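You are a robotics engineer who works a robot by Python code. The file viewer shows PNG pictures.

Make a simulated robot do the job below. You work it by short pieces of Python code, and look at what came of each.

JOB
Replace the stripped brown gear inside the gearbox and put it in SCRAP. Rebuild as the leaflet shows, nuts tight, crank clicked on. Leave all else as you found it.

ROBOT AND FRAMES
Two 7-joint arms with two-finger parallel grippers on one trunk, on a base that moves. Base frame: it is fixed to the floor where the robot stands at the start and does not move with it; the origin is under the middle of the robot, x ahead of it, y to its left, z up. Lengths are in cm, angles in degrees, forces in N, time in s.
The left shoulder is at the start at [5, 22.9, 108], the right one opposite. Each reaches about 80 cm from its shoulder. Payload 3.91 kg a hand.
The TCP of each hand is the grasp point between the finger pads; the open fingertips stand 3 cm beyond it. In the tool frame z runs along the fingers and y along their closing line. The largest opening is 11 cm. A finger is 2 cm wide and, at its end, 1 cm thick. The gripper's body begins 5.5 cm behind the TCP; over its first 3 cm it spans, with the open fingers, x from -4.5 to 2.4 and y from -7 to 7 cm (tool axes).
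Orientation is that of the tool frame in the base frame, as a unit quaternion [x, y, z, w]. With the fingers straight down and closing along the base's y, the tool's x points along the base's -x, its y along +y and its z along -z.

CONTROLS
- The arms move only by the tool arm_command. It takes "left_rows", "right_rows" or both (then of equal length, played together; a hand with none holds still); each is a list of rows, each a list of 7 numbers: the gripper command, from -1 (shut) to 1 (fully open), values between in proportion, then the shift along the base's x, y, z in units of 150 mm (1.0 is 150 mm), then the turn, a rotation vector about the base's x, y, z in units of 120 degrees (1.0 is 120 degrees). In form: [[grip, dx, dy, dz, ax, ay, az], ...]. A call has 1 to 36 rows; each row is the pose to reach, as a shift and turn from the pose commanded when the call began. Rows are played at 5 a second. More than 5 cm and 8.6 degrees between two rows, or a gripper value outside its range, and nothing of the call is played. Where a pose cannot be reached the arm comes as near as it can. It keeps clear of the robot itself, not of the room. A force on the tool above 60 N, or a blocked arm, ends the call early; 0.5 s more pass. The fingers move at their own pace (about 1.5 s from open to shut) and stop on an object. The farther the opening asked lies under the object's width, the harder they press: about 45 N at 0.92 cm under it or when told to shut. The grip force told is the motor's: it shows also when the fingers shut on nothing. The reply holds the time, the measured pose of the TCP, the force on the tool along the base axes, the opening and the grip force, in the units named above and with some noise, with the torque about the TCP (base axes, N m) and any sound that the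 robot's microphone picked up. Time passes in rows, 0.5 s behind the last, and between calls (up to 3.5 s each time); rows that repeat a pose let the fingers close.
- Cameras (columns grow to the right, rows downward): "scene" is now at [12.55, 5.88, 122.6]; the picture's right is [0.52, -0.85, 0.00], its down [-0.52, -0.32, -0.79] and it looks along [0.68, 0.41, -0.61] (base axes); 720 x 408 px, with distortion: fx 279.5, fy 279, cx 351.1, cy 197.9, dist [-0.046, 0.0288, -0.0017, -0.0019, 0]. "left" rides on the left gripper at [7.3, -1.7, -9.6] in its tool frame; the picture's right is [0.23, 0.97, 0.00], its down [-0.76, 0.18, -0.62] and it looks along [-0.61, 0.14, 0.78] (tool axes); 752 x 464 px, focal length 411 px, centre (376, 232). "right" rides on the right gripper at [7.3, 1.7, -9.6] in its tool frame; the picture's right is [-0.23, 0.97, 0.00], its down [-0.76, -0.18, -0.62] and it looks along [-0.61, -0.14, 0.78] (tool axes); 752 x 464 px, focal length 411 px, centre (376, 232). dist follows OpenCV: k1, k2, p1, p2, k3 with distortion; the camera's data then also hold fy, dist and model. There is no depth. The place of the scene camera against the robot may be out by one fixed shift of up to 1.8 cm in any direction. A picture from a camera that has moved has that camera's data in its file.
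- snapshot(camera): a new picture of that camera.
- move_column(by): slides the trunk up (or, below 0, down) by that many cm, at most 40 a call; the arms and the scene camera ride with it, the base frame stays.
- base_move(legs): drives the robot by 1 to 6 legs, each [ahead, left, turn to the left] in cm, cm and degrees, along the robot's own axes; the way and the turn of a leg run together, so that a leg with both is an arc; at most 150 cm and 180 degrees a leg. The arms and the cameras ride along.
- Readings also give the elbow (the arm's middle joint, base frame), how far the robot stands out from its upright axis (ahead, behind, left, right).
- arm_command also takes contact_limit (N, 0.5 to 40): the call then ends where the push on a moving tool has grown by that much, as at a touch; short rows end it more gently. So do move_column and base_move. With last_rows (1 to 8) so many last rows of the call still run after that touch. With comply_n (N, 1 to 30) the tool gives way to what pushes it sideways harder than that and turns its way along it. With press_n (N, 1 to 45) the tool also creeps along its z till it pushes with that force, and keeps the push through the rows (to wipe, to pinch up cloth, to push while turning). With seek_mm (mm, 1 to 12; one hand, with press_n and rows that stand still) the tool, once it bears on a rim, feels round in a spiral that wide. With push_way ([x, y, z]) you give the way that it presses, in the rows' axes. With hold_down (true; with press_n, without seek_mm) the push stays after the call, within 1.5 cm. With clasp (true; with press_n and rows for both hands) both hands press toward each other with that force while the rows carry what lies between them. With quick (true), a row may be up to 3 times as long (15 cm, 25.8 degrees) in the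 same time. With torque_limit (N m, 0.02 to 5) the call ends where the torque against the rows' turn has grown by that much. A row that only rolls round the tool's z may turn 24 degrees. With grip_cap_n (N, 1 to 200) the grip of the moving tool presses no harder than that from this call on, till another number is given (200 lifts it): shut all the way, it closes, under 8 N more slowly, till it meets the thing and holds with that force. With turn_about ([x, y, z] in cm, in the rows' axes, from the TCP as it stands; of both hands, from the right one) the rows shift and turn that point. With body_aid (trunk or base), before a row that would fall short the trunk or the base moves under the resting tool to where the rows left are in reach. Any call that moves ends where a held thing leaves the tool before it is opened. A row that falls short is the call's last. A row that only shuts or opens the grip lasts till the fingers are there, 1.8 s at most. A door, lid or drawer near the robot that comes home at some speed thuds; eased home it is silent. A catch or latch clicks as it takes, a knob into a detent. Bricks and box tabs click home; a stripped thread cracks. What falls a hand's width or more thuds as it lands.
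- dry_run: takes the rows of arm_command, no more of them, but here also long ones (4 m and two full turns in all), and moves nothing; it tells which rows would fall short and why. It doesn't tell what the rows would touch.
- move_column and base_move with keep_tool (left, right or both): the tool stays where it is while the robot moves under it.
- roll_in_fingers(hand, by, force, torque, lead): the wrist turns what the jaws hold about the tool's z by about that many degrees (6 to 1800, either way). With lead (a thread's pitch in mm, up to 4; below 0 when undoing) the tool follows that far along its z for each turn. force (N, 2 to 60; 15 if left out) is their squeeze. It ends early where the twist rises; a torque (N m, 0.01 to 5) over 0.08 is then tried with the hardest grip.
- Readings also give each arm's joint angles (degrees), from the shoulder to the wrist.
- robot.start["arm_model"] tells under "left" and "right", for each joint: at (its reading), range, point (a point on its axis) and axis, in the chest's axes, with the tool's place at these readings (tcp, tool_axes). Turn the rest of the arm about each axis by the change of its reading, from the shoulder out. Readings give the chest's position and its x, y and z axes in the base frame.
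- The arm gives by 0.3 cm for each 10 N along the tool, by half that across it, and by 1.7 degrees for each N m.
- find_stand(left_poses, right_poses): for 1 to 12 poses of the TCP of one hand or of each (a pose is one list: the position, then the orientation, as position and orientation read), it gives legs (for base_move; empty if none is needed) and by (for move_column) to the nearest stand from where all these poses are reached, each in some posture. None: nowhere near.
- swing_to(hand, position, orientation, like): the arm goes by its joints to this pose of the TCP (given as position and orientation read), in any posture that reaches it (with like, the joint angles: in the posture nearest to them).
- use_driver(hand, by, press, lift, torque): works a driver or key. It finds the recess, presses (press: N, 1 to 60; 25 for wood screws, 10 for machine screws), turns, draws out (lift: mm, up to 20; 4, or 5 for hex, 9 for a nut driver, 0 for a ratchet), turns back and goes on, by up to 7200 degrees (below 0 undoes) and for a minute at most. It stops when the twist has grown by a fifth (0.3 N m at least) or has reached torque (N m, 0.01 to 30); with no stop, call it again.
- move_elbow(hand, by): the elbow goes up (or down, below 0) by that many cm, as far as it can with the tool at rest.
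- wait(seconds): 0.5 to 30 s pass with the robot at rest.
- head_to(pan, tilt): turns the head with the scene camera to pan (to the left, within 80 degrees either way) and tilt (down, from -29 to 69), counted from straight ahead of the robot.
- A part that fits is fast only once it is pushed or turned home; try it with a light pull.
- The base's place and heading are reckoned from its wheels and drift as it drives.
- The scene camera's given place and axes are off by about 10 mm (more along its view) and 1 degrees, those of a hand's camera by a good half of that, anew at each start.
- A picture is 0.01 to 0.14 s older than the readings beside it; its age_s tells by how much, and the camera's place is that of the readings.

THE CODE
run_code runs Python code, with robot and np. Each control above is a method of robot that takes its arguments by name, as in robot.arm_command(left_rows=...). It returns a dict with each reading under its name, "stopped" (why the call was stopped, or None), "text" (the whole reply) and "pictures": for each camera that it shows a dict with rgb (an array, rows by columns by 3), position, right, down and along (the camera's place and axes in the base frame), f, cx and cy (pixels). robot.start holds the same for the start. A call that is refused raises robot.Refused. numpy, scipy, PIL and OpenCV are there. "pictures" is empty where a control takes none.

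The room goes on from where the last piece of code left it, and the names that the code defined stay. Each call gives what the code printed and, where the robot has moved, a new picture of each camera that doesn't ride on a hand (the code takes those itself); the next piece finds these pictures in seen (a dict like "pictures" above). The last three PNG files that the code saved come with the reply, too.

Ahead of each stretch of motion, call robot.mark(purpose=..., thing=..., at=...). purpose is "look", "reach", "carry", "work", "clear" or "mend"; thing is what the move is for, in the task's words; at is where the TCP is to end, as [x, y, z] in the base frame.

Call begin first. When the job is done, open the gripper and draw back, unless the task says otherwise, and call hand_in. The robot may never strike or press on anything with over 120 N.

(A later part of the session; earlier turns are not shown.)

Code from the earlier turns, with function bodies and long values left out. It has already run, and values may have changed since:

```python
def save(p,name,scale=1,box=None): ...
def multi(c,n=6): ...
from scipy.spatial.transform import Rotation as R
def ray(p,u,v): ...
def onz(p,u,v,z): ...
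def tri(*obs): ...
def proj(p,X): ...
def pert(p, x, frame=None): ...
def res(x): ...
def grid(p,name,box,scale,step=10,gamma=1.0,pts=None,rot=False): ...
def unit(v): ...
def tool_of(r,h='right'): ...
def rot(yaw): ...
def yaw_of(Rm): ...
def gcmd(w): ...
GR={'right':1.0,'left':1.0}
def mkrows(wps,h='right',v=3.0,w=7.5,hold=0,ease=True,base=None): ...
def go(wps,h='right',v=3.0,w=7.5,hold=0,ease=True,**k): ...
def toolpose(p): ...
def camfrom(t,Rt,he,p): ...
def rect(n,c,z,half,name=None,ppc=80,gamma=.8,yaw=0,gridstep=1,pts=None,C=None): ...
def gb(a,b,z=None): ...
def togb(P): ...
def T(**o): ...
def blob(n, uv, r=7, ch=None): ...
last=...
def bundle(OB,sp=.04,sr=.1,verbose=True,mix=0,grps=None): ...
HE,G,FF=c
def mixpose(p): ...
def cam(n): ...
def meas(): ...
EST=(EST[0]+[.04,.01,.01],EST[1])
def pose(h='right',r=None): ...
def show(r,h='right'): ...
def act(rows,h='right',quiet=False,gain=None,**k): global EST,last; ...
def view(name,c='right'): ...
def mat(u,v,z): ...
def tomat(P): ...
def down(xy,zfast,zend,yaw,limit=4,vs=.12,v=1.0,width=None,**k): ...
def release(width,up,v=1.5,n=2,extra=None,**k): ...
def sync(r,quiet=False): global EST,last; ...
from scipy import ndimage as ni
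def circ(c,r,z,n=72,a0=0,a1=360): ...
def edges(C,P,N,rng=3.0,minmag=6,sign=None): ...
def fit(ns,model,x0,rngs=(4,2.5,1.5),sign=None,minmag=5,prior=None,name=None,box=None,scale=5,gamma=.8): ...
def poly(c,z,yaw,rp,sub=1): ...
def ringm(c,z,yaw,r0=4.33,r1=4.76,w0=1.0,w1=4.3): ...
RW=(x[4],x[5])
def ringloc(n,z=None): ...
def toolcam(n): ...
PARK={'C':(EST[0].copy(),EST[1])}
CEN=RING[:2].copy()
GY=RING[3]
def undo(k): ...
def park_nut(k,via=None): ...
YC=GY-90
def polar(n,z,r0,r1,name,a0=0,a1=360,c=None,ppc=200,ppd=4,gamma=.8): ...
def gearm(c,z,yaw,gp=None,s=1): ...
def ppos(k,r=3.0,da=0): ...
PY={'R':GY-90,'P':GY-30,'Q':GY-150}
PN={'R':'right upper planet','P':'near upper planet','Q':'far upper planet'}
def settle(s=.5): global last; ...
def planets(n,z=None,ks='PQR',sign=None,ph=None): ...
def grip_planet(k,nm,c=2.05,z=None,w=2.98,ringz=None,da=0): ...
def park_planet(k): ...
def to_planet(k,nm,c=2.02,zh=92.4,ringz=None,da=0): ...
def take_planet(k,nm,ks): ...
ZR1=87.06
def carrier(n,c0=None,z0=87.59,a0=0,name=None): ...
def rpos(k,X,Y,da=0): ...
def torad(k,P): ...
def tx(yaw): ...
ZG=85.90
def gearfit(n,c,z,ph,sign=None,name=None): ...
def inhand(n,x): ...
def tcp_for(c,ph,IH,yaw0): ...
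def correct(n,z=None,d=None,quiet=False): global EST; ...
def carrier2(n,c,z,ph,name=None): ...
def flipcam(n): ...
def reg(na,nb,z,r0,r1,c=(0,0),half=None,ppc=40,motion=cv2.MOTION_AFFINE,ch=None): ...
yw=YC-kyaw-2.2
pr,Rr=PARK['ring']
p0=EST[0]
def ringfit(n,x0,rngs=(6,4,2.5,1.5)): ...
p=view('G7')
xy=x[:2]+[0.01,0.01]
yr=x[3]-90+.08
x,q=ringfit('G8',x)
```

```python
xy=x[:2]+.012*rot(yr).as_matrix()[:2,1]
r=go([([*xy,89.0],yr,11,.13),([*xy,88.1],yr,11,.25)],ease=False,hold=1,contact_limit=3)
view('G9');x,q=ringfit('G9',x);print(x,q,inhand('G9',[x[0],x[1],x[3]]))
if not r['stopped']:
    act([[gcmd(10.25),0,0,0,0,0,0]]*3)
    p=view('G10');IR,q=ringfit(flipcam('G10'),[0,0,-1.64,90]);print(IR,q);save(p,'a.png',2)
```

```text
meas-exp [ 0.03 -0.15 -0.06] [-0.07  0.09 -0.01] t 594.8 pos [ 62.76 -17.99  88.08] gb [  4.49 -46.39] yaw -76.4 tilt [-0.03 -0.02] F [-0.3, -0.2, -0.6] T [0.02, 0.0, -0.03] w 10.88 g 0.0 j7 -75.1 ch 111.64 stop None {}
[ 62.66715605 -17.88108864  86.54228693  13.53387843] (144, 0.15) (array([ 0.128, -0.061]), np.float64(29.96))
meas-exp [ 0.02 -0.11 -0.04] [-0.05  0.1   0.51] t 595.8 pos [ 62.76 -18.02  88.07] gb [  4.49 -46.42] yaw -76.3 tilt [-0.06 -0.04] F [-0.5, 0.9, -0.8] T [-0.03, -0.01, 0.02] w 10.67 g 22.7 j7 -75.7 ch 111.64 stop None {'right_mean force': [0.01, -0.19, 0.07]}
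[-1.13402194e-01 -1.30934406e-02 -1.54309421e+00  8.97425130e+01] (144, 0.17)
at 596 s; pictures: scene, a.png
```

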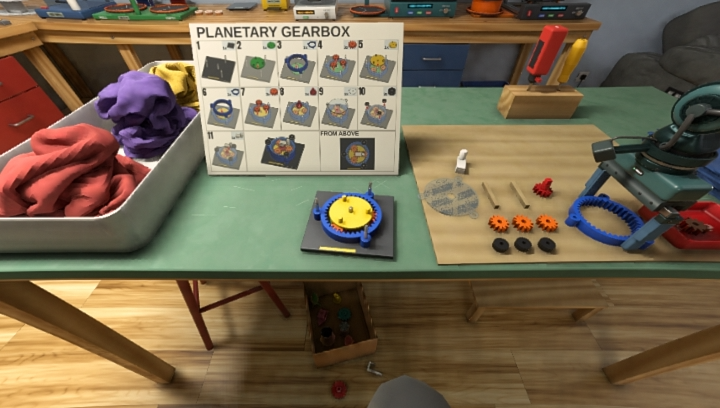

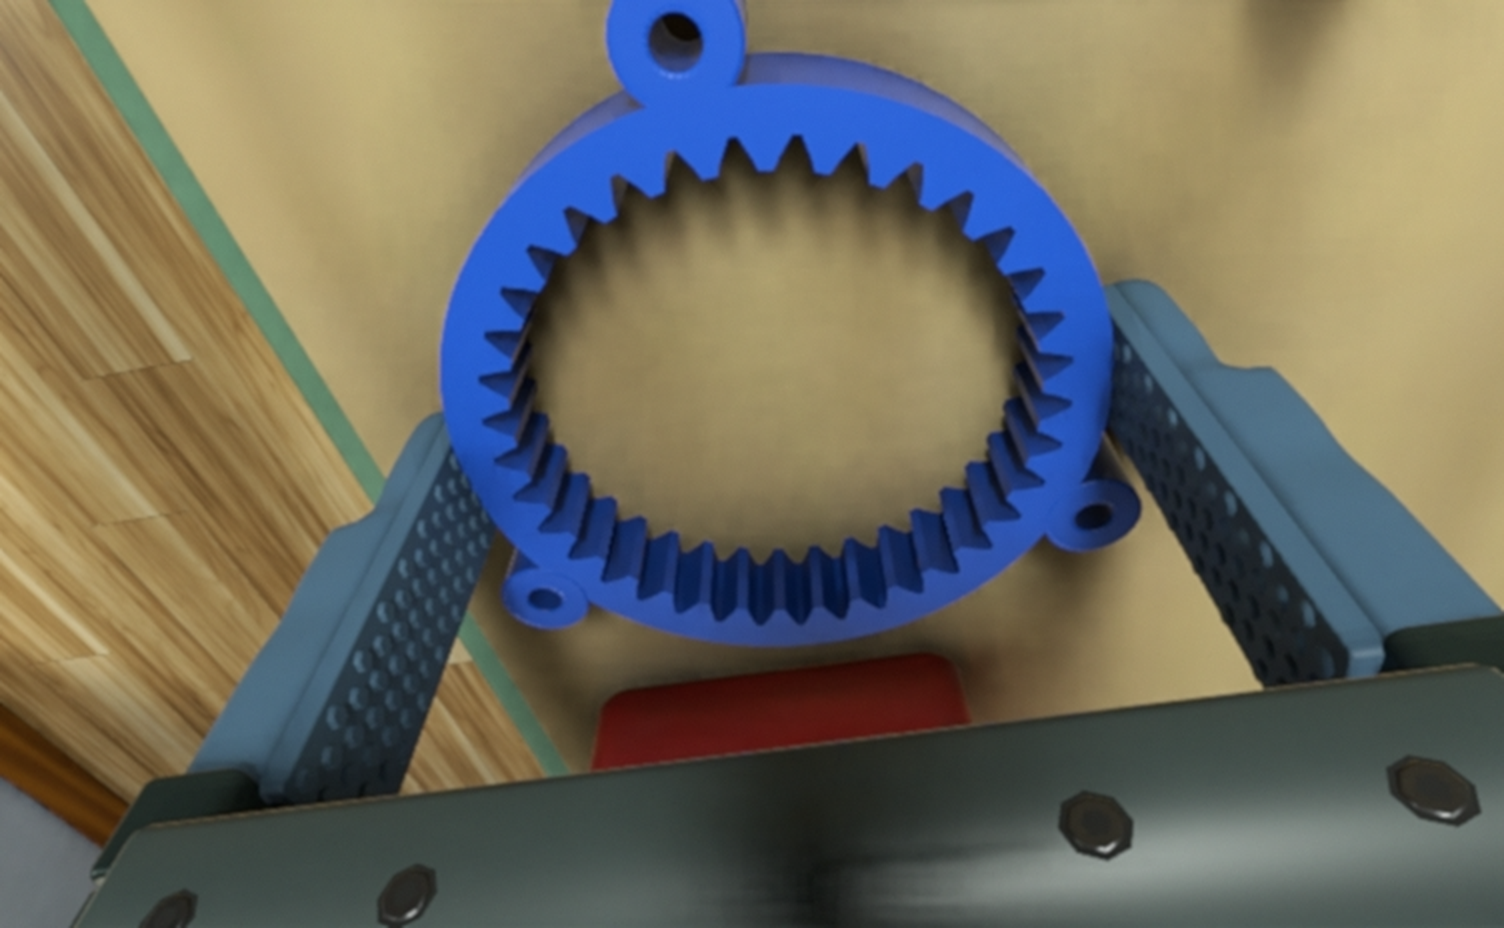

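```python
def seg(a,b,z,n):
    a=gb(*a);b=gb(*b);t=(np.arange(n)+.5)/n;P=a+(b-a)*t[:,None];d=unit(b-a)
    return np.c_[P,np.full(n,z)],np.tile([d[1],-d[0],0],(n,1))
print([togb(G[k]) for k in ('yir','yor','yil','yol','pnr','pfl','pfr')])
def static(ref,car=True):
    C=cam(ref);parts=[seg((-6.45,-1.5),(-6.45,4.5),85.38,30),seg((-7.0,-1.5),(-7.0,4.5),85.38,30),seg((-6.95,4.5),(-6.5,4.5),85.38,6),seg((7.1,-7.3),(7.1,7.3),85.25,60),seg((-6.8,-7.7),(6.8,-7.7),85.25,50)]
    if car: parts.append(circ(CEN,3.82,87.59,90))
    P=np.concatenate([p[0] for p in parts]);N=np.concatenate([p[1] for p in parts])
    e,n,ok=edges(C,P,N,4,6)
    Q=np.array([onz(C,u,v,z) for (u,v),z in zip(e,P[:,2])])
    return Q[ok],N[ok]
def statloc(n,M,name=None,maskblue=True):
    P0,N0=M;C=cam(n);uv=np.clip(proj(C,P0).round().astype(int),0,[751,463]);a=ni.maximum_filter(C['rgb'][...,2].astype(int)-C['rgb'][...,0],9)
    m=a[uv[:,1],uv[:,0]]<(35 if maskblue else 999);P0,N0=P0[m],N0[m];c3=np.r_[CEN,0]
    def mod(x):
        Rz=R.from_euler('z',x[3],degrees=True);return Rz.apply(P0-c3)+c3+x[:3],Rz.apply(N0)
    return fit(n,mod,[0,0,0,0],rngs=(6,4,2.5,1.5),name=name)
SM=static('K12');print(len(SM[0]))
for n in ('K12','K1','G1','G2','G4'): print(n,statloc(n,SM))
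yw=GY-IR[3];xy=CEN-R.from_euler('z',yw,degrees=True).apply([IR[0],IR[1],0])[:2]
robot.mark(purpose='carry',thing='upper blue ring',at=[*xy,90.4])
p0=EST[0];y0=yaw_of(EST[1].as_matrix())
go([(p0+[0,0,3.5],y0,None,1.5),(p0+[-1,4,6.8],y0),([*(xy+[1,-5]),96],yw),([*xy,95.3],yw,None,2),([*xy,94.0],yw,None,1.0)],v=4.2,hold=4)
p=view('G11');d,q=statloc('G11',SM,'b.png');print(d,q);save(p,'a.png',2)
print(ringfit(flipcam('G11'),IR,(2,1.5)))
```

```text
[array([-6.48, -1.51, 85.38]), array([-7.02, -1.53, 85.38]), array([-6.5 ,  4.54, 85.37]), array([-7.04,  4.53, 85.37]), array([-7.1 , -7.67, 85.25]), array([ 7.08,  7.75, 85.25]), array([ 7.1 , -7.69, 85.25])]
232
K12 (array([-1.12169362e-05, -3.32270226e-05, -2.13322323e-05,  1.07902956e-07]), (174, 0.0))
K1 (array([ 0.01918366,  0.01302983, -0.02052734,  0.23963473]), (162, 0.11))
G1 (array([ 0.01953531,  0.00722424, -0.01011002,  0.22632224]), (108, 0.09))
G2 (array([ 0.02108389,  0.00435135, -0.01305071,  0.1997378 ]), (98, 0.14))
G4 (array([ 0.03044923,  0.077712  , -0.05653362,  0.28140135]), (89, 0.09))
meas-exp [ 0.01 -0.13 -0.05] [0.26 0.04 0.26] t 600.5 pos [52.97 27.38 93.97] gb [ 0.01 -0.19] yaw -82.9 tilt [-0.03  0.15] F [-0.7, -0.8, -0.3] T [0.01, 0.02, -0.01] w 10.67 g 23.1 j7 -13.6 ch 111.5 stop None {'right_mean force': [0.01, 0.09, -0.61]}
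[-0.02647748 -0.14621917  0.00287676  0.02504552] (93, 0.09)
(array([-1.19166127e-01, -1.19480543e-02, -1.54171188e+00,  8.97435053e+01]), (142, 0.15))
at 601 s; pictures: scene, b.png, a.png
```

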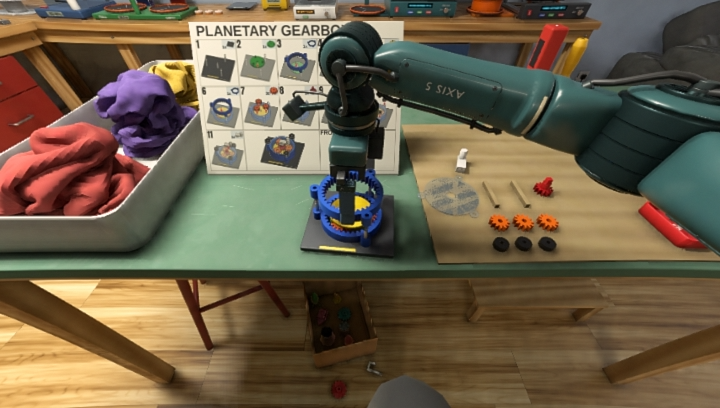

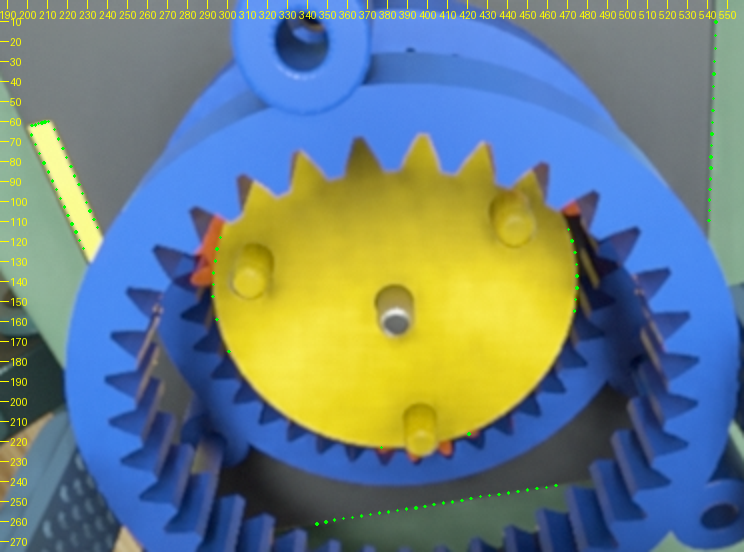

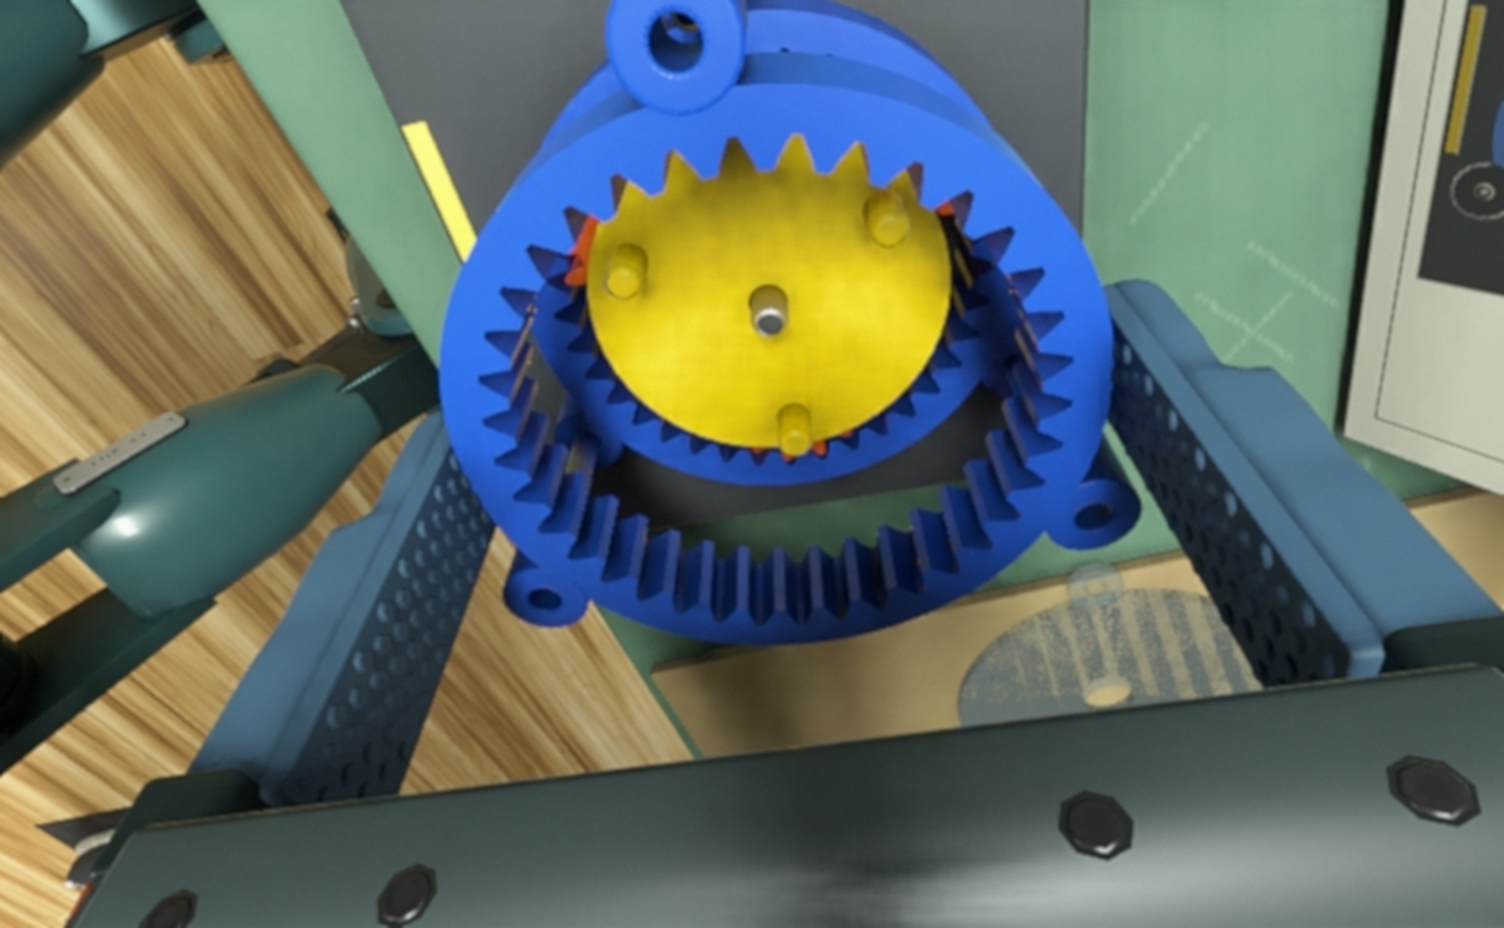

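```python
correct('G11',d=d);print(EST[0][:2]-xy)
go([([*xy,93.65],yw,None,.15)],ease=False,hold=3)
view('G12');d,q=statloc('G12',SM);correct('G12',d=d);print(d.round(3),q,'err',(EST[0][:2]-xy).round(3),EST[0][2],yaw_of(EST[1].as_matrix())-yw)
r=go([([*xy,93.55],yw,None,.05),([*xy,93.0],yw,None,.11),([*xy,90.8],yw,None,.3),([*xy,90.15],yw,None,.13)],ease=False,contact_limit=4)
p=view('G13');d,q=statloc('G13',SM);correct('G13',d=d);show(last);save(p,'a.png',2);print(ringfit(flipcam('G13'),IR,(2,1.5)))
```

```text
[0.03432295 0.06929911]
meas-exp [-0.04 -0.07 -0.05] [ 0.11  0.01 -0.14] t 601.8 pos [52.95 27.43 93.63] gb [-0.   -0.13] yaw -83.1 tilt [-0.    0.03] F [-0.2, 1.0, -0.3] T [0.03, 0.0, 0.0] w 10.67 g 22.8 j7 -13.2 ch 111.5 stop None {'right_mean force': [0.26, -0.01, -0.98]}
[-0.001 -0.034 -0.004  0.338] (88, 0.1) err [-0.012  0.014] 93.63886179777712 -0.37858969681487054
meas-exp [-0.01 -0.11  2.05] [ 0.11 -0.08  0.39] t 604.7 pos [52.95 27.34 92.2 ] gb [-0.01 -0.22] yaw -82.7 tilt [0.08 0.11] F [0.3, 1.3, -0.2] T [-0.02, -0.04, 0.0] w 10.67 g 22.9 j7 -13.7 ch 111.49 stop stopped in row 12 (right hand): the force on the tool changed by as much as was asked; the commanded pose now lies on the row's line, as far along as the tool got {'stopped in row 12 (right hand)': "the force on the tool changed by as much as was asked; the commanded pose now lies on the row's line, as far along as the tool got"}
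t 604.7 pos [52.94 27.46 92.22] gb [-0.01 -0.11] yaw -83.0 tilt [0.08 0.11] F [0.3, 1.3, -0.2] T [-0.02, -0.04, 0.0] w 10.67 g 22.9 j7 -13.7 ch 111.49 stop stopped in row 12 (right hand): the force on the tool changed by as much as was asked; the commanded pose now lies on the row's line, as far along as the tool got {'stopped in row 12 (right hand)': "the force on the tool changed by as much as was asked; the commanded pose now lies on the row's line, as far along as the tool got"}
(array([-1.17740588e-01, -1.34550050e-02, -1.54505282e+00,  8.97381181e+01]), (141, 0.14))
at 605 s; pictures: scene, a.png
```

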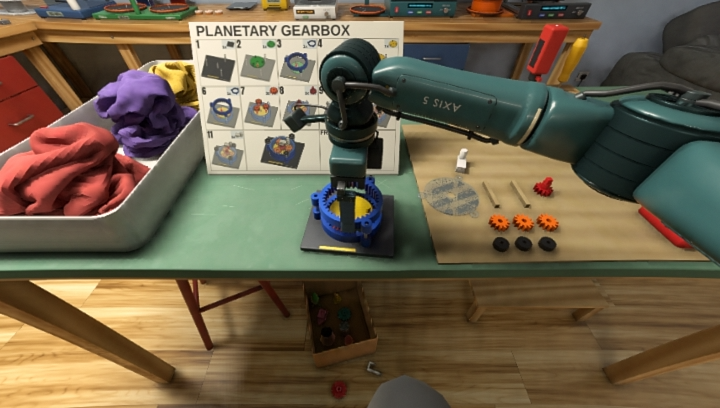

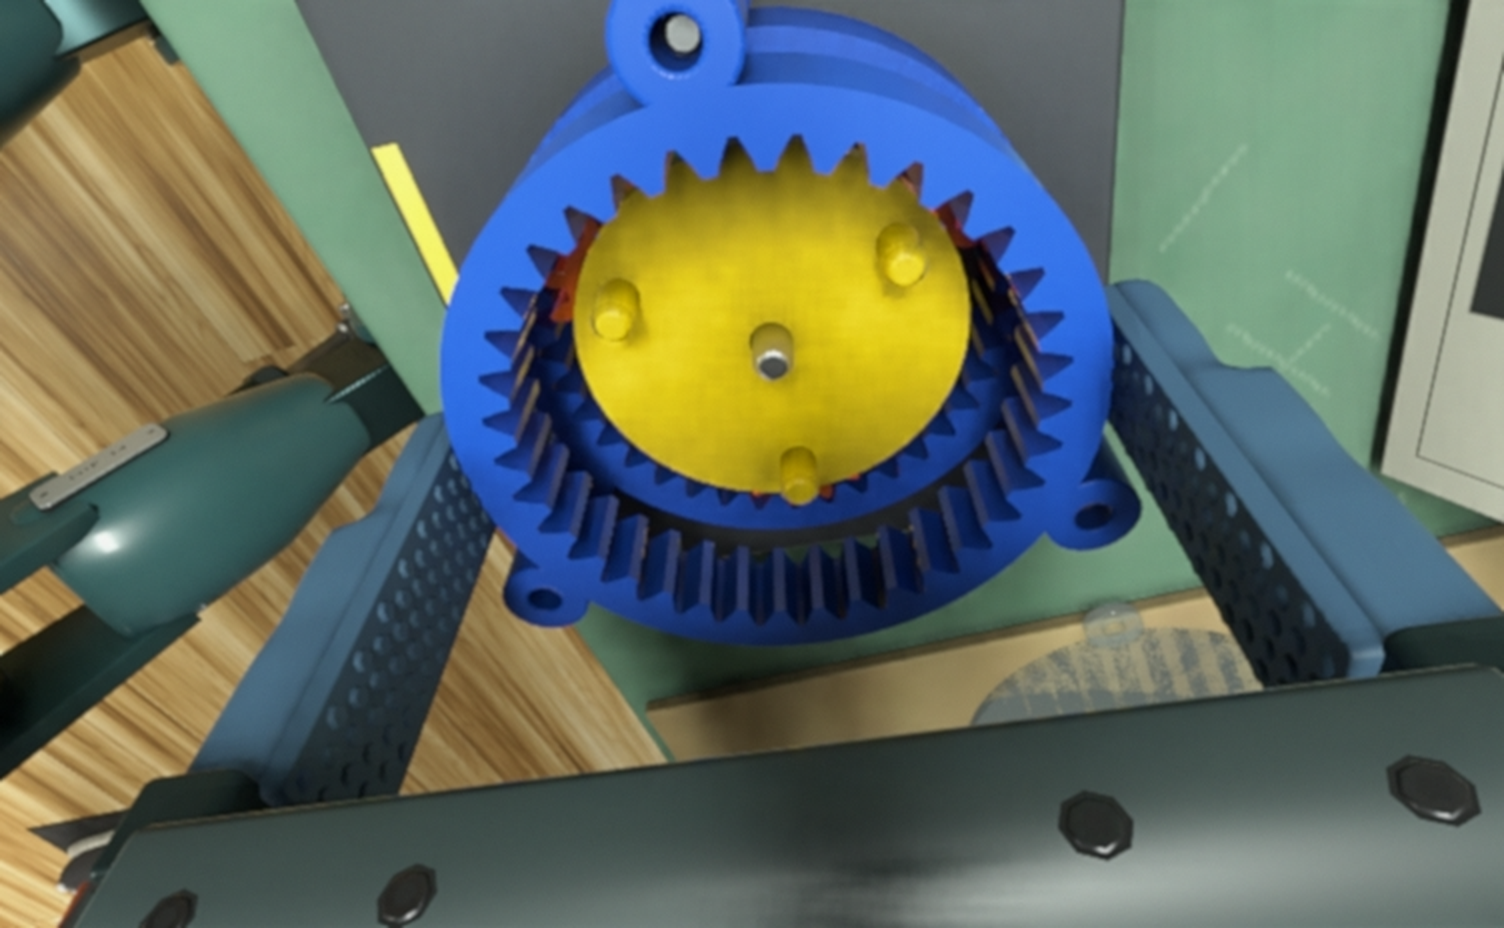

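```python
xy2=(xy+EST[0][:2])/2+[0,.02];yw2=yaw_of(EST[1].as_matrix())
r=go([([*xy2,91.8],yw2-.1,None,.12),([*xy2,90.7],yw2-.1,None,.2),([*xy2,90.15],yw2-.1,None,.12)],ease=False,contact_limit=7)
p=view('G14');d,q=statloc('G14',SM);correct('G14',d=d);show(last);save(p,'a.png',2);print(ringfit(flipcam('G14'),IR,(2,1.5)),ringloc('G14'))
```

```text
meas-exp [ 0.   -0.07  0.24] [0.01 0.2  0.21] t 607.8 pos [52.95 27.45 90.22] gb [ 0.   -0.11] yaw -83.0 tilt [-0.06  0.  ] F [0.9, -3.1, 4.7] T [0.09, 0.17, 0.03] w 10.67 g 22.8 j7 -14.0 ch 111.5 stop None {}
t 607.8 pos [52.94 27.5  90.42] gb [ 0.01 -0.07] yaw -83.0 tilt [-0.06  0.  ] F [0.9, -3.1, 4.7] T [0.09, 0.17, 0.03] w 10.67 g 22.8 j7 -14.0 ch 111.5 stop None {}
(array([-1.09835205e-01, -1.45626707e-02, -1.54291463e+00,  8.96189781e+01]), (140, 0.14)) (array([-0.01511896,  0.04533293,  0.02946352,  0.0057454 ]), (142, 0.11))
at 608 s; pictures: scene, a.png
```

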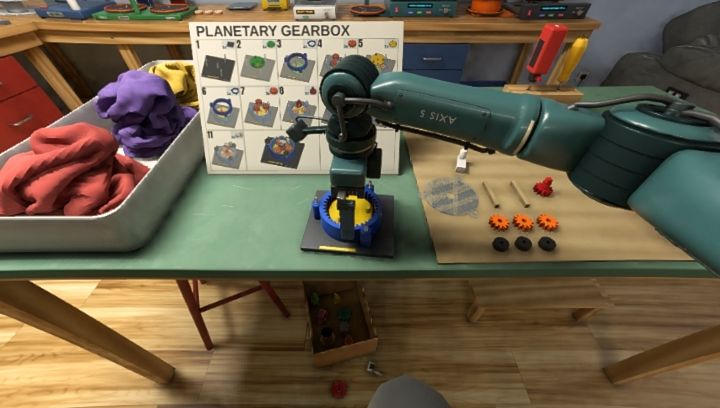

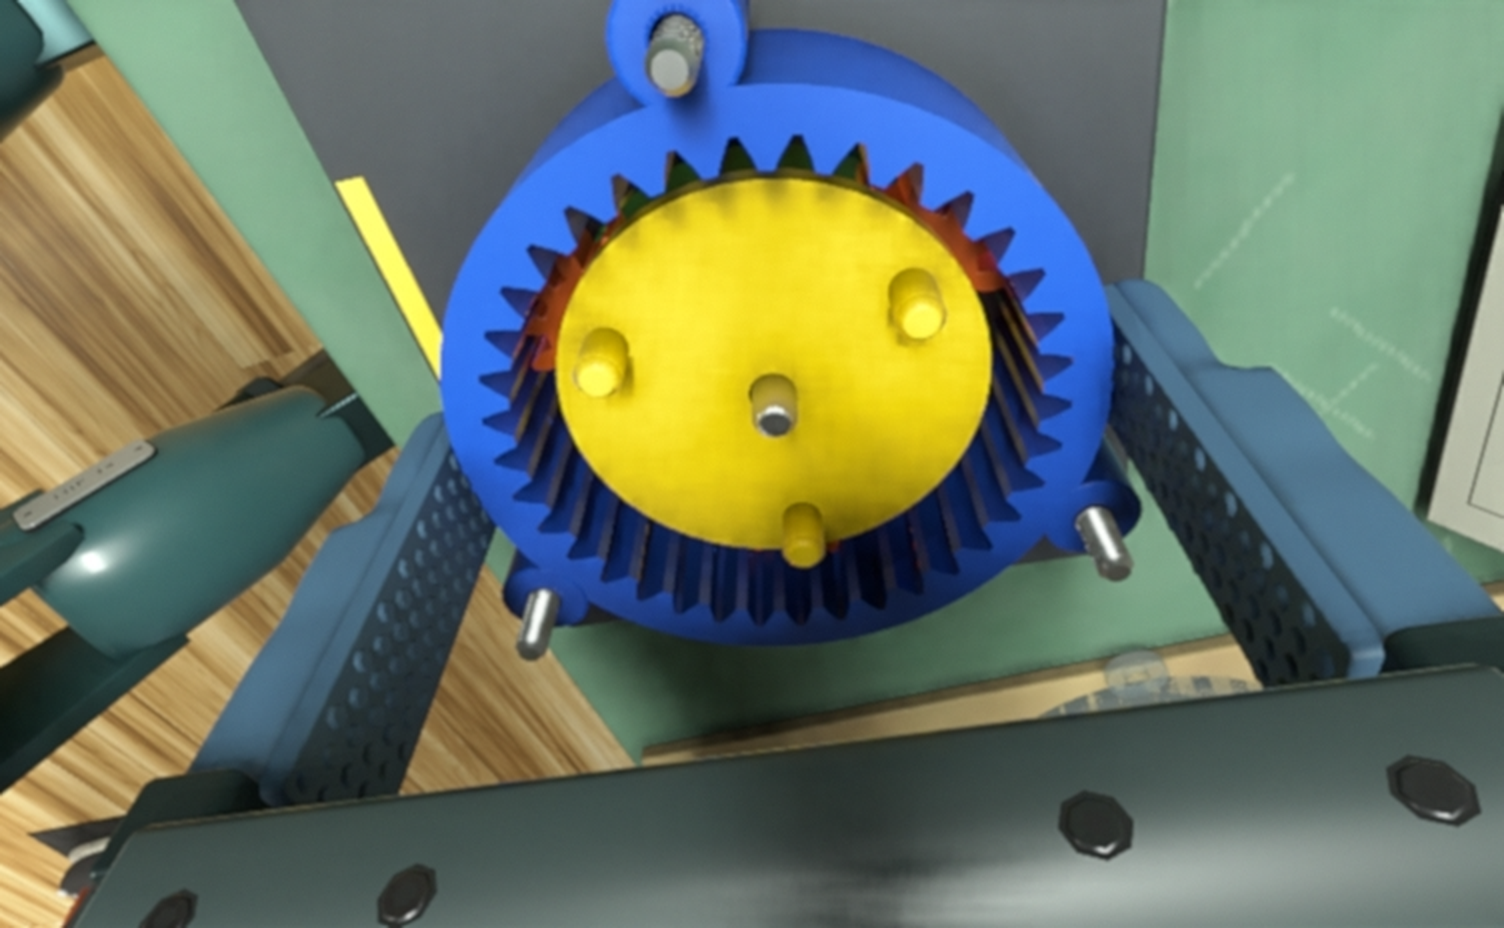

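```python
robot.mark(purpose='clear',thing='upper blue ring',at=list(EST[0]+[0,0,4]))
EST=(EST[0]+[0,0,-.2],EST[1])
p0,R0_=EST
rows=[[1,0,0,.15/15,0,0,0]]*2;GR['right']=1
rows+=mkrows([(p0+[0,0,1.6],R0_,11,.8),(p0+[0,0,4.2],R0_,10,1.5)],hold=1)[1:]
act(rows)
p=view('U0');d,q=statloc('U0',SM);print(d.round(3),q);correct('U0');save(p,'b.png',2)
def pins(n,z=88.6):
    o={}
    for k in 'PQR':
        x,q=fit(n,lambda x:circ(x[:2],.39,87.6,40,GY+90+13-80,GY+90+13+80),[*ppos(k)],rngs=(3,2,1.5),sign=[1,1,0],minmag=1.5);o[k]=x;print(k,torad(k,x),q,end='; ')
    print();return o
pins('U0');pins('G1')
def fetch_planet(k,nm,side):
    pk,Rk=PARK['p'+k];yk=yaw_of(Rk.as_matrix());p0=EST[0];y0=yaw_of(EST[1].as_matrix())
    robot.mark(purpose='reach',thing=PN[k],at=list(pk))
    go([([p0[0]+1,p0[1]-5,95.3],y0+(yk-y0)*.2,None),([*(pk[:2]+[-.8,3.5]),93],yk,3.9),([*pk[:2],89.6],yk,3.9,1.7)],v=4,hold=3)
    view(nm+'a');x,q=gearfit(nm+'a',pk[:2]+side*tx(yk),ZG,yk+15);print(x,q,inhand(nm+'a',x))
    yw=x[2]-15;yw+=30*np.round((yk-yw)/30);xy=x[:2]-side*.98*tx(yw)
    r=go([([*xy,88.9],yw,3.9,.3),([*xy,88.02],yw,3.8,.3)],ease=False,hold=2,contact_limit=3)
    assert not r['stopped']
    view(nm+'b');x,q=gearfit(nm+'b',x[:2],ZG,x[2]);print(x,q,inhand(nm+'b',x))
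    yw=x[2]-15;yw+=30*np.round((yk-yw)/30);xy=x[:2]-side*.98*tx(yw)
    rows=mkrows([([*xy,EST[0][2]],yw,3.6)],ease=False);rows+=[[gcmd(3.3)]+rows[-1][1:]]+[[gcmd(2.9)]+rows[-1][1:]]*3
    act(rows)
    p=view(nm+'c');x,q=gearfit(nm+'c',x[:2],ZG,x[2]);ih=inhand(nm+'c',x);print(x,q,ih);save(p,'a.png',2)
    return (ih[0],ih[1],EST[0][2]-ZG)
IH=fetch_planet('Q','U1',1);print(IH)
```

```text
meas-exp [-0.14 -0.08 -0.  ] [-0.03  0.1   0.21] t 610.0 pos [52.9  27.47 94.42] gb [-0.04 -0.09] yaw -82.9 tilt [-0.09 -0.01] F [0.3, 0.1, -0.2] T [-0.02, 0.0, 0.02] w 10.03 g 0.1 j7 -13.4 ch 111.5 stop None {}
[ 0.044 -0.046  0.016  0.115] (130, 0.07)
corr [ 0.05  -0.034  0.    -0.136] (144, 0.1)
P [3.04 0.02] (38, 0.09); Q [2.97 0.01] (40, 0.03); R [ 3.01 -0.04] (40, 0.07); 
P [ 3.02 -0.03] (39, 0.12); Q [3.02 0.  ] (40, 0.05); R [ 2.98 -0.01] (40, 0.03); 
meas-exp [ 0.15  0.01 -0.16] [-0.18 -0.3  -0.09] t 613.1 pos [58.1   0.17 89.5 ] gb [  1.96 -27.81] yaw -76.8 tilt [ 0.18 -0.11] F [-0.1, 0.4, -0.3] T [0.03, 0.01, 0.02] w 3.92 g 0.1 j7 -43.2 ch 111.5 stop None {'right_mean force': [-0.15, -0.06, 0.02]}
[ 57.7518734    1.09615287 -60.63698941] (48, 0.26) (array([ 0.984, -0.124]), np.float64(16.15))
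meas-exp [-0.04 -0.14  0.07] [-0.23  0.25  0.04] t 614.7 pos [57.98  0.1  88.04] gb [  1.84 -27.86] yaw -75.6 tilt [-0.08 -0.07] F [0.6, -1.1, 0.0] T [0.01, -0.01, 0.01] w 3.92 g 0.1 j7 -44.6 ch 111.5 stop None {'right_mean force': [-0.19, 0.01, 0.57]}
[ 57.86582365   1.26085053 -60.83634984] (48, 0.13) (array([1.149, 0.174]), np.float64(14.79))
meas-exp [-0.07 -0.    0.05] [ 0.19  0.04 -0.19] t 616.0 pos [58.09  0.31 88.06] gb [  1.97 -27.67] yaw -75.9 tilt [-0.01  0.06] F [-0.1, -0.1, 0.2] T [0.02, -0.02, 0.03] w 3.2 g 13.9 j7 -44.2 ch 111.5 stop None {'right_mean force': [0.04, -0.01, 0.04]}
[ 57.83042188   1.29996131 -61.36193959] (48, 0.22) (array([ 1.022, -0.006]), np.float64(14.53))
(array([ 1.022, -0.006]), np.float64(14.53), np.float64(2.156135988224534))
at 616 s; pictures: scene, b.png, a.png
```

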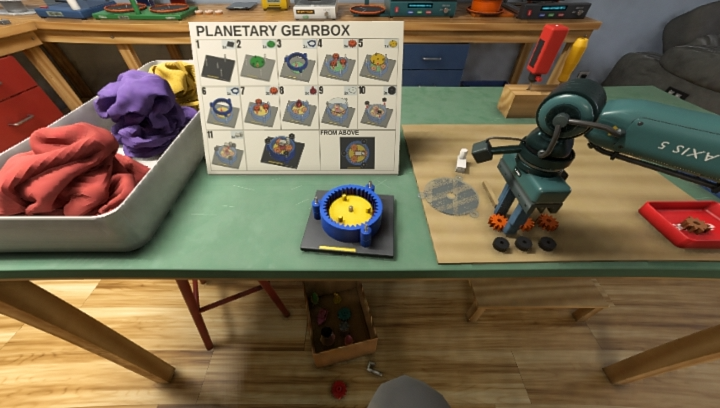

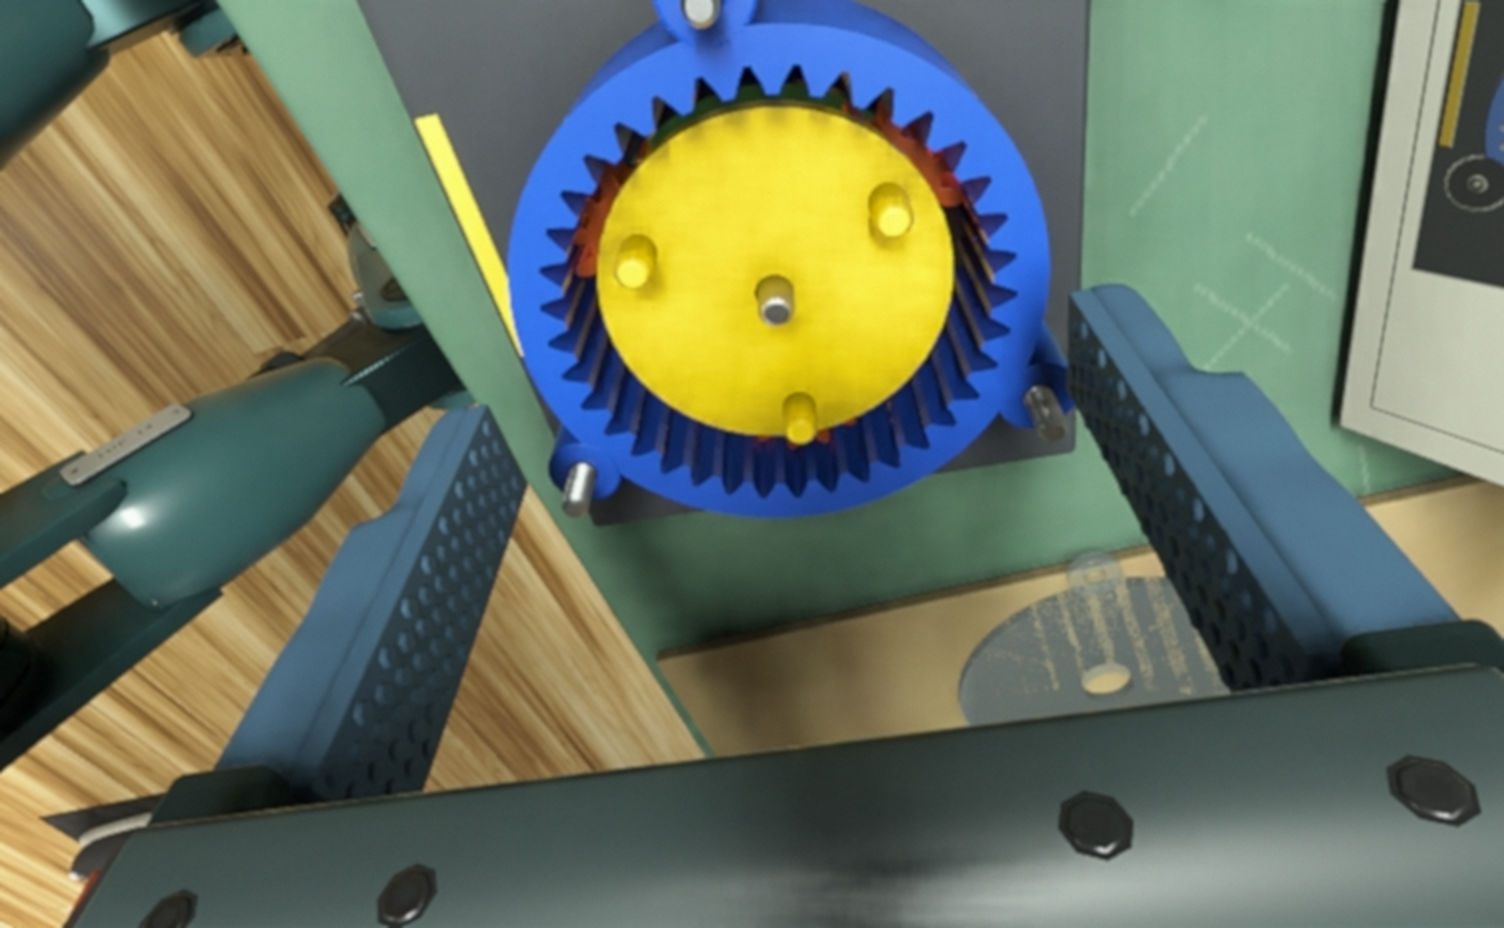

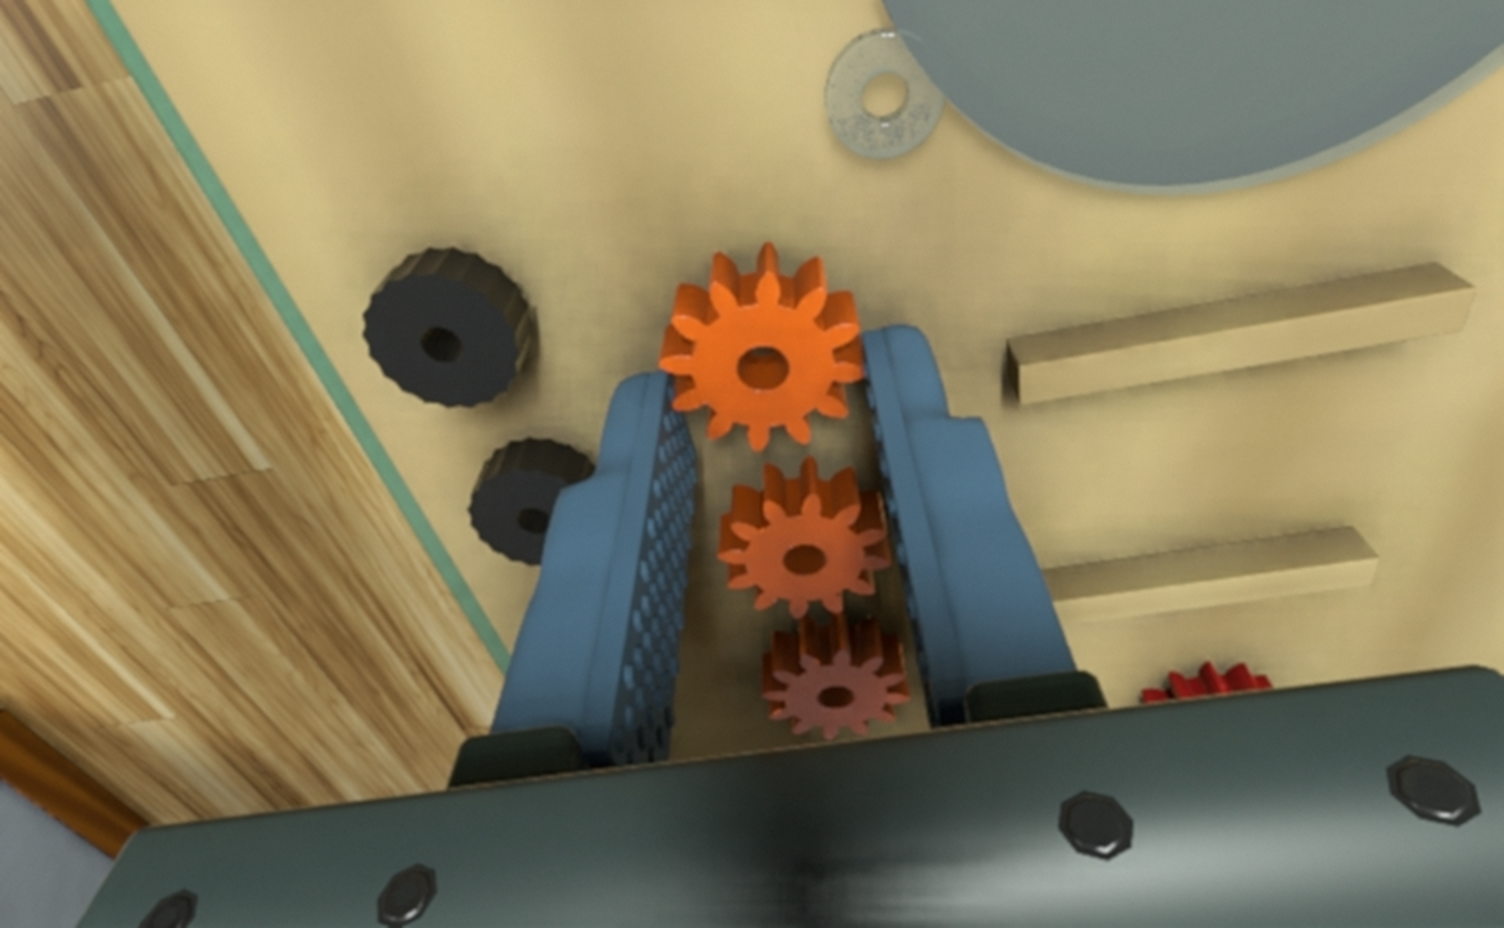

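```python
def put_planet(k,nm,IH,XY,ph=15.0):
    xy,yw=tcp_for(rpos(k,*XY),GY+ph,IH,PY[k]);zs=87.59+1.2+IH[2]
    robot.mark(purpose='carry',thing=PN[k],at=[*xy,zs])
    p0=EST[0];y0=yaw_of(EST[1].as_matrix())
    go([(p0+[0,0,2.5],y0,None,1.5),(p0+[-.5,3.5,6.5],y0+(yw-y0)*.15),([*(xy+[.4,-4]),95.6],yw),([*xy,94.6],yw,None,2),([*xy,zs+1.65],yw,None,1.0)],v=3.8,hold=4)
    view(nm+'a');correct(nm+'a');e=EST[0][:2]-xy;print('err',e.round(3),round(EST[0][2]-zs,2),round(yaw_of(EST[1].as_matrix())-yw,2))
    if np.abs(e).max()>.1:
        go([([*xy,zs+1.5],yw,None,.1)],ease=False,hold=3)
        view(nm+'b');correct(nm+'b');e=EST[0][:2]-xy;print('err',e.round(3),round(EST[0][2]-zs,2))
    r=go([([*xy,zs+1.38],yw,None,.08),([*xy,zs+.7],yw,None,.12),([*xy,zs-.27],yw,None,.17)],ease=False,contact_limit=3)
    p=view(nm+'c');correct(nm+'c');print('above seat',round(EST[0][2]-zs,2),torad(k,EST[0]));save(p,'a.png',2)
    x,q=gearfit(nm+'c',rpos(k,3,0),EST[0][2]-IH[2],GY+15);print(torad(k,x),x[2]-GY,q,inhand(nm+'c',x))
    return EST[0][2]-zs
put_planet('Q','U2',IH,(2.99,0))
```

```text
meas-exp [-0.04  0.13  0.06] [-0.01 -0.23  0.31] t 620.3 pos [54.49 28.8  92.63] gb [1.69 1.05] yaw -142.7 tilt [ 0.14 -0.  ] F [0.1, -0.3, 0.1] T [0.02, 0.02, 0.04] w 3.2 g 13.4 j7 42.6 ch 111.53 stop None {'right_mean force': [-0.01, 0.03, -0.19]}
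corr [-0.084  0.024 -0.035 -0.164] (108, 0.11)
err [0.054 0.058] 1.72 0.35
meas-exp [-0.02 -0.03  0.25] [-0.13  0.11 -0.19] t 624.2 pos [54.5  28.7  90.93] gb [1.69 0.94] yaw -143.1 tilt [-0.11 -0.13] F [0.2, -0.3, 0.7] T [0.0, -0.04, -0.03] w 3.2 g 13.9 j7 42.8 ch 111.52 stop stopped in row 16 (right hand): the force on the tool changed by as much as was asked; the commanded pose now lies on the row's line, as far along as the tool got {'stopped in row 16 (right hand)': "the force on the tool changed by as much as was asked; the commanded pose now lies on the row's line, as far along as the tool got"}
corr [-0.078 -0.025 -0.03  -0.134] (104, 0.18)
above seat 0.01 [ 2.01 -0.05]
[ 3.04 -0.03] 14.772790228952523 (47, 0.4) (array([ 1.026, -0.01 ]), np.float64(14.36))
at 624 s; pictures: scene, a.png
```

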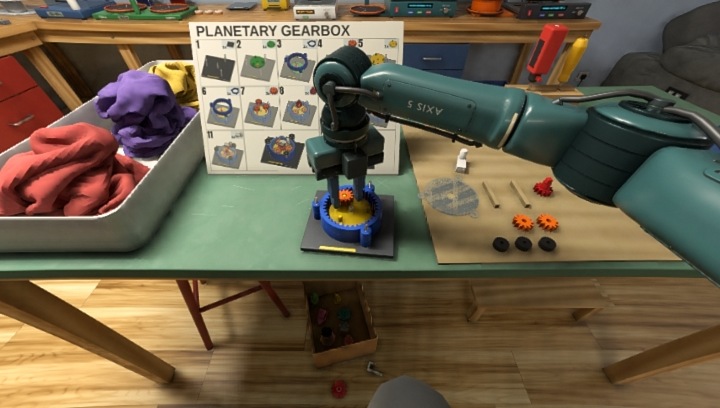

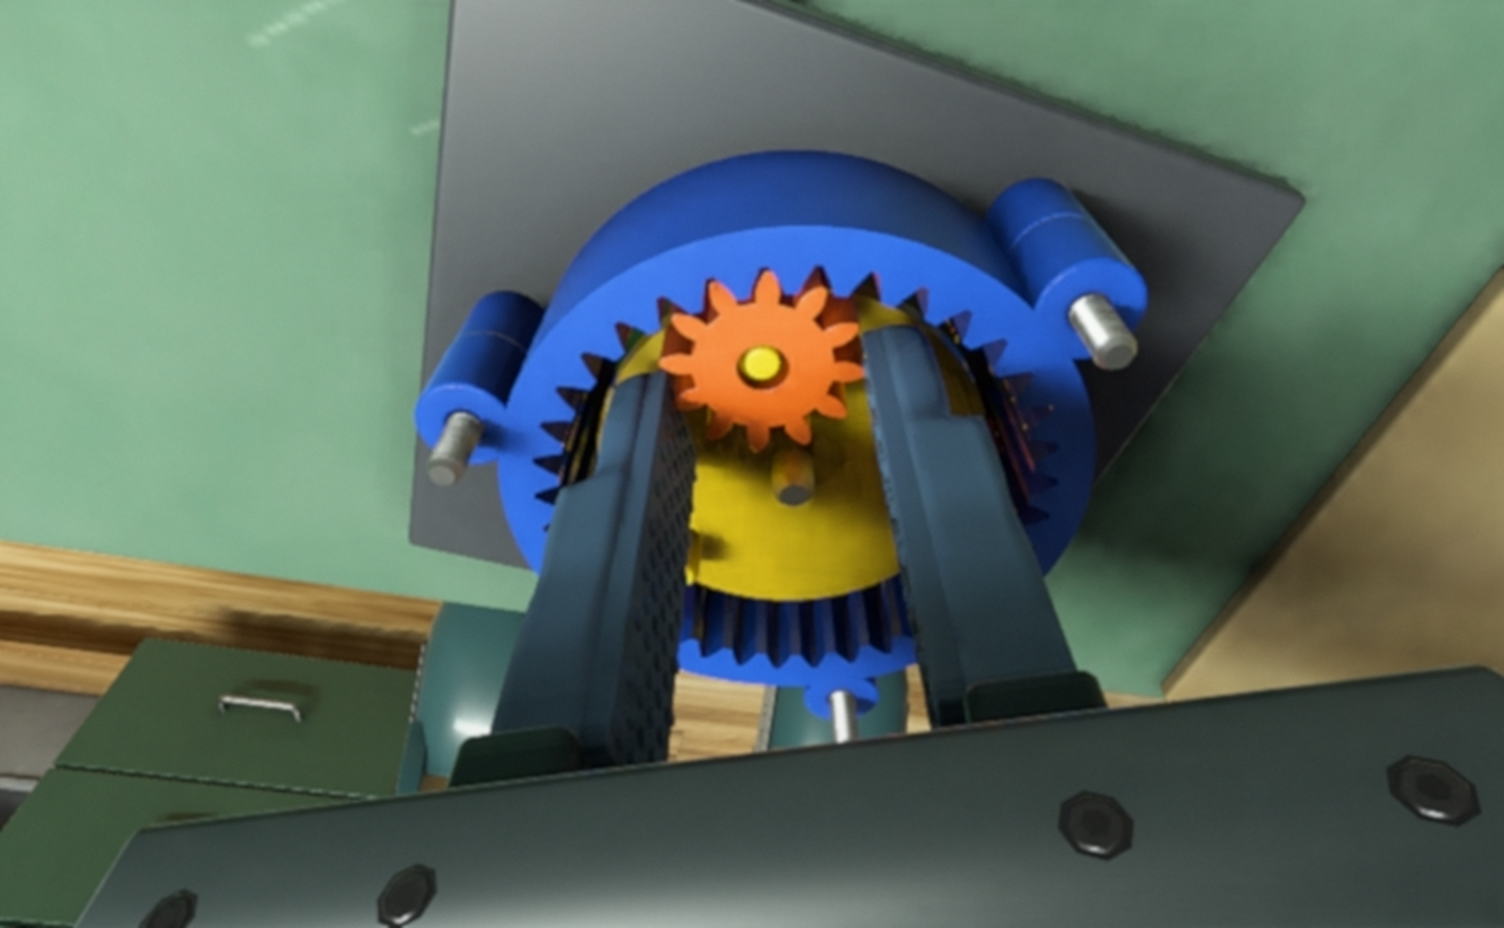

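```python
def leave_planet(k,nm):
    robot.mark(purpose='clear',thing=PN[k],at=list(EST[0]+[0,0,3]))
    p0,R0_=EST
    rows=[[gcmd(3.7),0,0,0,0,0,0]]*2;GR['right']=gcmd(3.7)
    rows+=mkrows([(p0+[0,0,1.2],R0_,3.7,.8),(p0+[0,0,3.0],R0_,3.9,1.5)])
    act(rows);view(nm);correct(nm)
leave_planet('Q','U3');planets('U3',ks='Q')
IH=fetch_planet('P','U4',1);print(IH)
assert abs(IH[0][0]-1)<.2 and 3.1<last['right_width']<3.35
put_planet('P','U5',IH,(3.02,0))
```

```text
meas-exp [-0.1  -0.19 -0.05] [ 0.01  0.02 -0.1 ] t 626.6 pos [54.54 28.67 93.94] gb [1.73 0.91] yaw -143.0 tilt [-0.12 -0.13] F [-0.6, 0.6, 0.4] T [0.01, -0.03, 0.03] w 3.84 g 0.0 j7 43.1 ch 111.53 stop None {}
corr [ 0.011  0.034 -0.1    0.001] (111, 0.15)
Q [2.55 1.46] phase 14.8 (43, 0.39); 
meas-exp [-0.12  0.12 -0.09] [ 0.26  0.24 -0.35] t 630.0 pos [58.92 -4.01 89.54] gb [  2.3  -32.06] yaw -76.7 tilt [-0.14  0.16] F [1.5, 0.5, 0.8] T [0.0, 0.01, -0.01] w 3.83 g 0.0 j7 -49.8 ch 111.53 stop None {'right_mean force': [-0.26, -0.09, 0.07]}
[ 58.86500983  -3.15778497 -61.83096173] (48, 0.27) (array([0.846, 0.138]), np.float64(14.88))
meas-exp [ 0.01  0.02 -0.22] [ 0.   -0.08 -0.06] t 631.8 pos [59.09 -4.1  87.95] gb [  2.45 -32.17] yaw -76.8 tilt [0.03 0.  ] F [0.8, -0.1, -0.1] T [0.01, 0.0, -0.01] w 3.83 g 0.0 j7 -50.0 ch 111.53 stop None {'right_mean force': [0.12, -0.15, -0.03]}
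[ 58.80763522  -3.17312436 -61.82648136] (48, 0.33) (array([ 0.972, -0.065]), np.float64(15.02))
meas-exp [-0.07  0.01 -0.12] [-0.01 -0.08 -0.04] t 633.4 pos [59.01 -4.13 87.92] gb [  2.37 -32.18] yaw -76.8 tilt [ 0.02 -0.  ] F [-0.2, -0.7, -0.2] T [-0.02, -0.01, -0.03] w 3.21 g 13.7 j7 -49.9 ch 111.53 stop None {'right_mean force': [0.0, -0.18, 0.16]}
[ 58.7686195   -3.16686143 -61.99394824] (48, 0.27) (array([ 0.988, -0.016]), np.float64(14.84))
(array([ 0.988, -0.016]), np.float64(14.84), np.float64(2.020239878152566))
meas-exp [-0.01 -0.12 -0.02] [0.09 0.06 0.13] t 637.7 pos [51.07 28.32 92.45] gb [-1.76  0.96] yaw -23.1 tilt [-0.03  0.05] F [-0.1, 0.9, -0.4] T [0.01, -0.01, 0.01] w 3.21 g 14.0 j7 -69.9 ch 111.17 stop None {'right_mean force': [-0.22, -0.07, 0.36]}
corr [-0.003 -0.048 -0.066 -0.094] (109, 0.12)
err [-0.004 -0.024] 1.71 0.17
meas-exp [-0.02 -0.07  0.21] [0.08 0.04 0.1 ] t 641.8 pos [51.05 28.32 90.75] gb [-1.78  0.97] yaw -23.1 tilt [-0.04  0.08] F [0.2, 0.5, 0.6] T [-0.02, 0.03, -0.04] w 3.21 g 14.2 j7 -70.0 ch 111.16 stop stopped in row 16 (right hand): the force on the tool changed by as much as was asked; the commanded pose now lies on the row's line, as far along as the tool got {'stopped in row 16 (right hand)': "the force on the tool changed by as much as was asked; the commanded pose now lies on the row's line, as far along as the tool got"}
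corr [ 0.009 -0.1   -0.022 -0.162] (102, 0.12)
above seat -0.04 [ 2.07 -0.03]
[ 3.06 -0.01] 15.050640973489134 (44, 0.4) (array([ 0.986, -0.017]), np.float64(14.63))
at 642 s; pictures: scene, a.png
```

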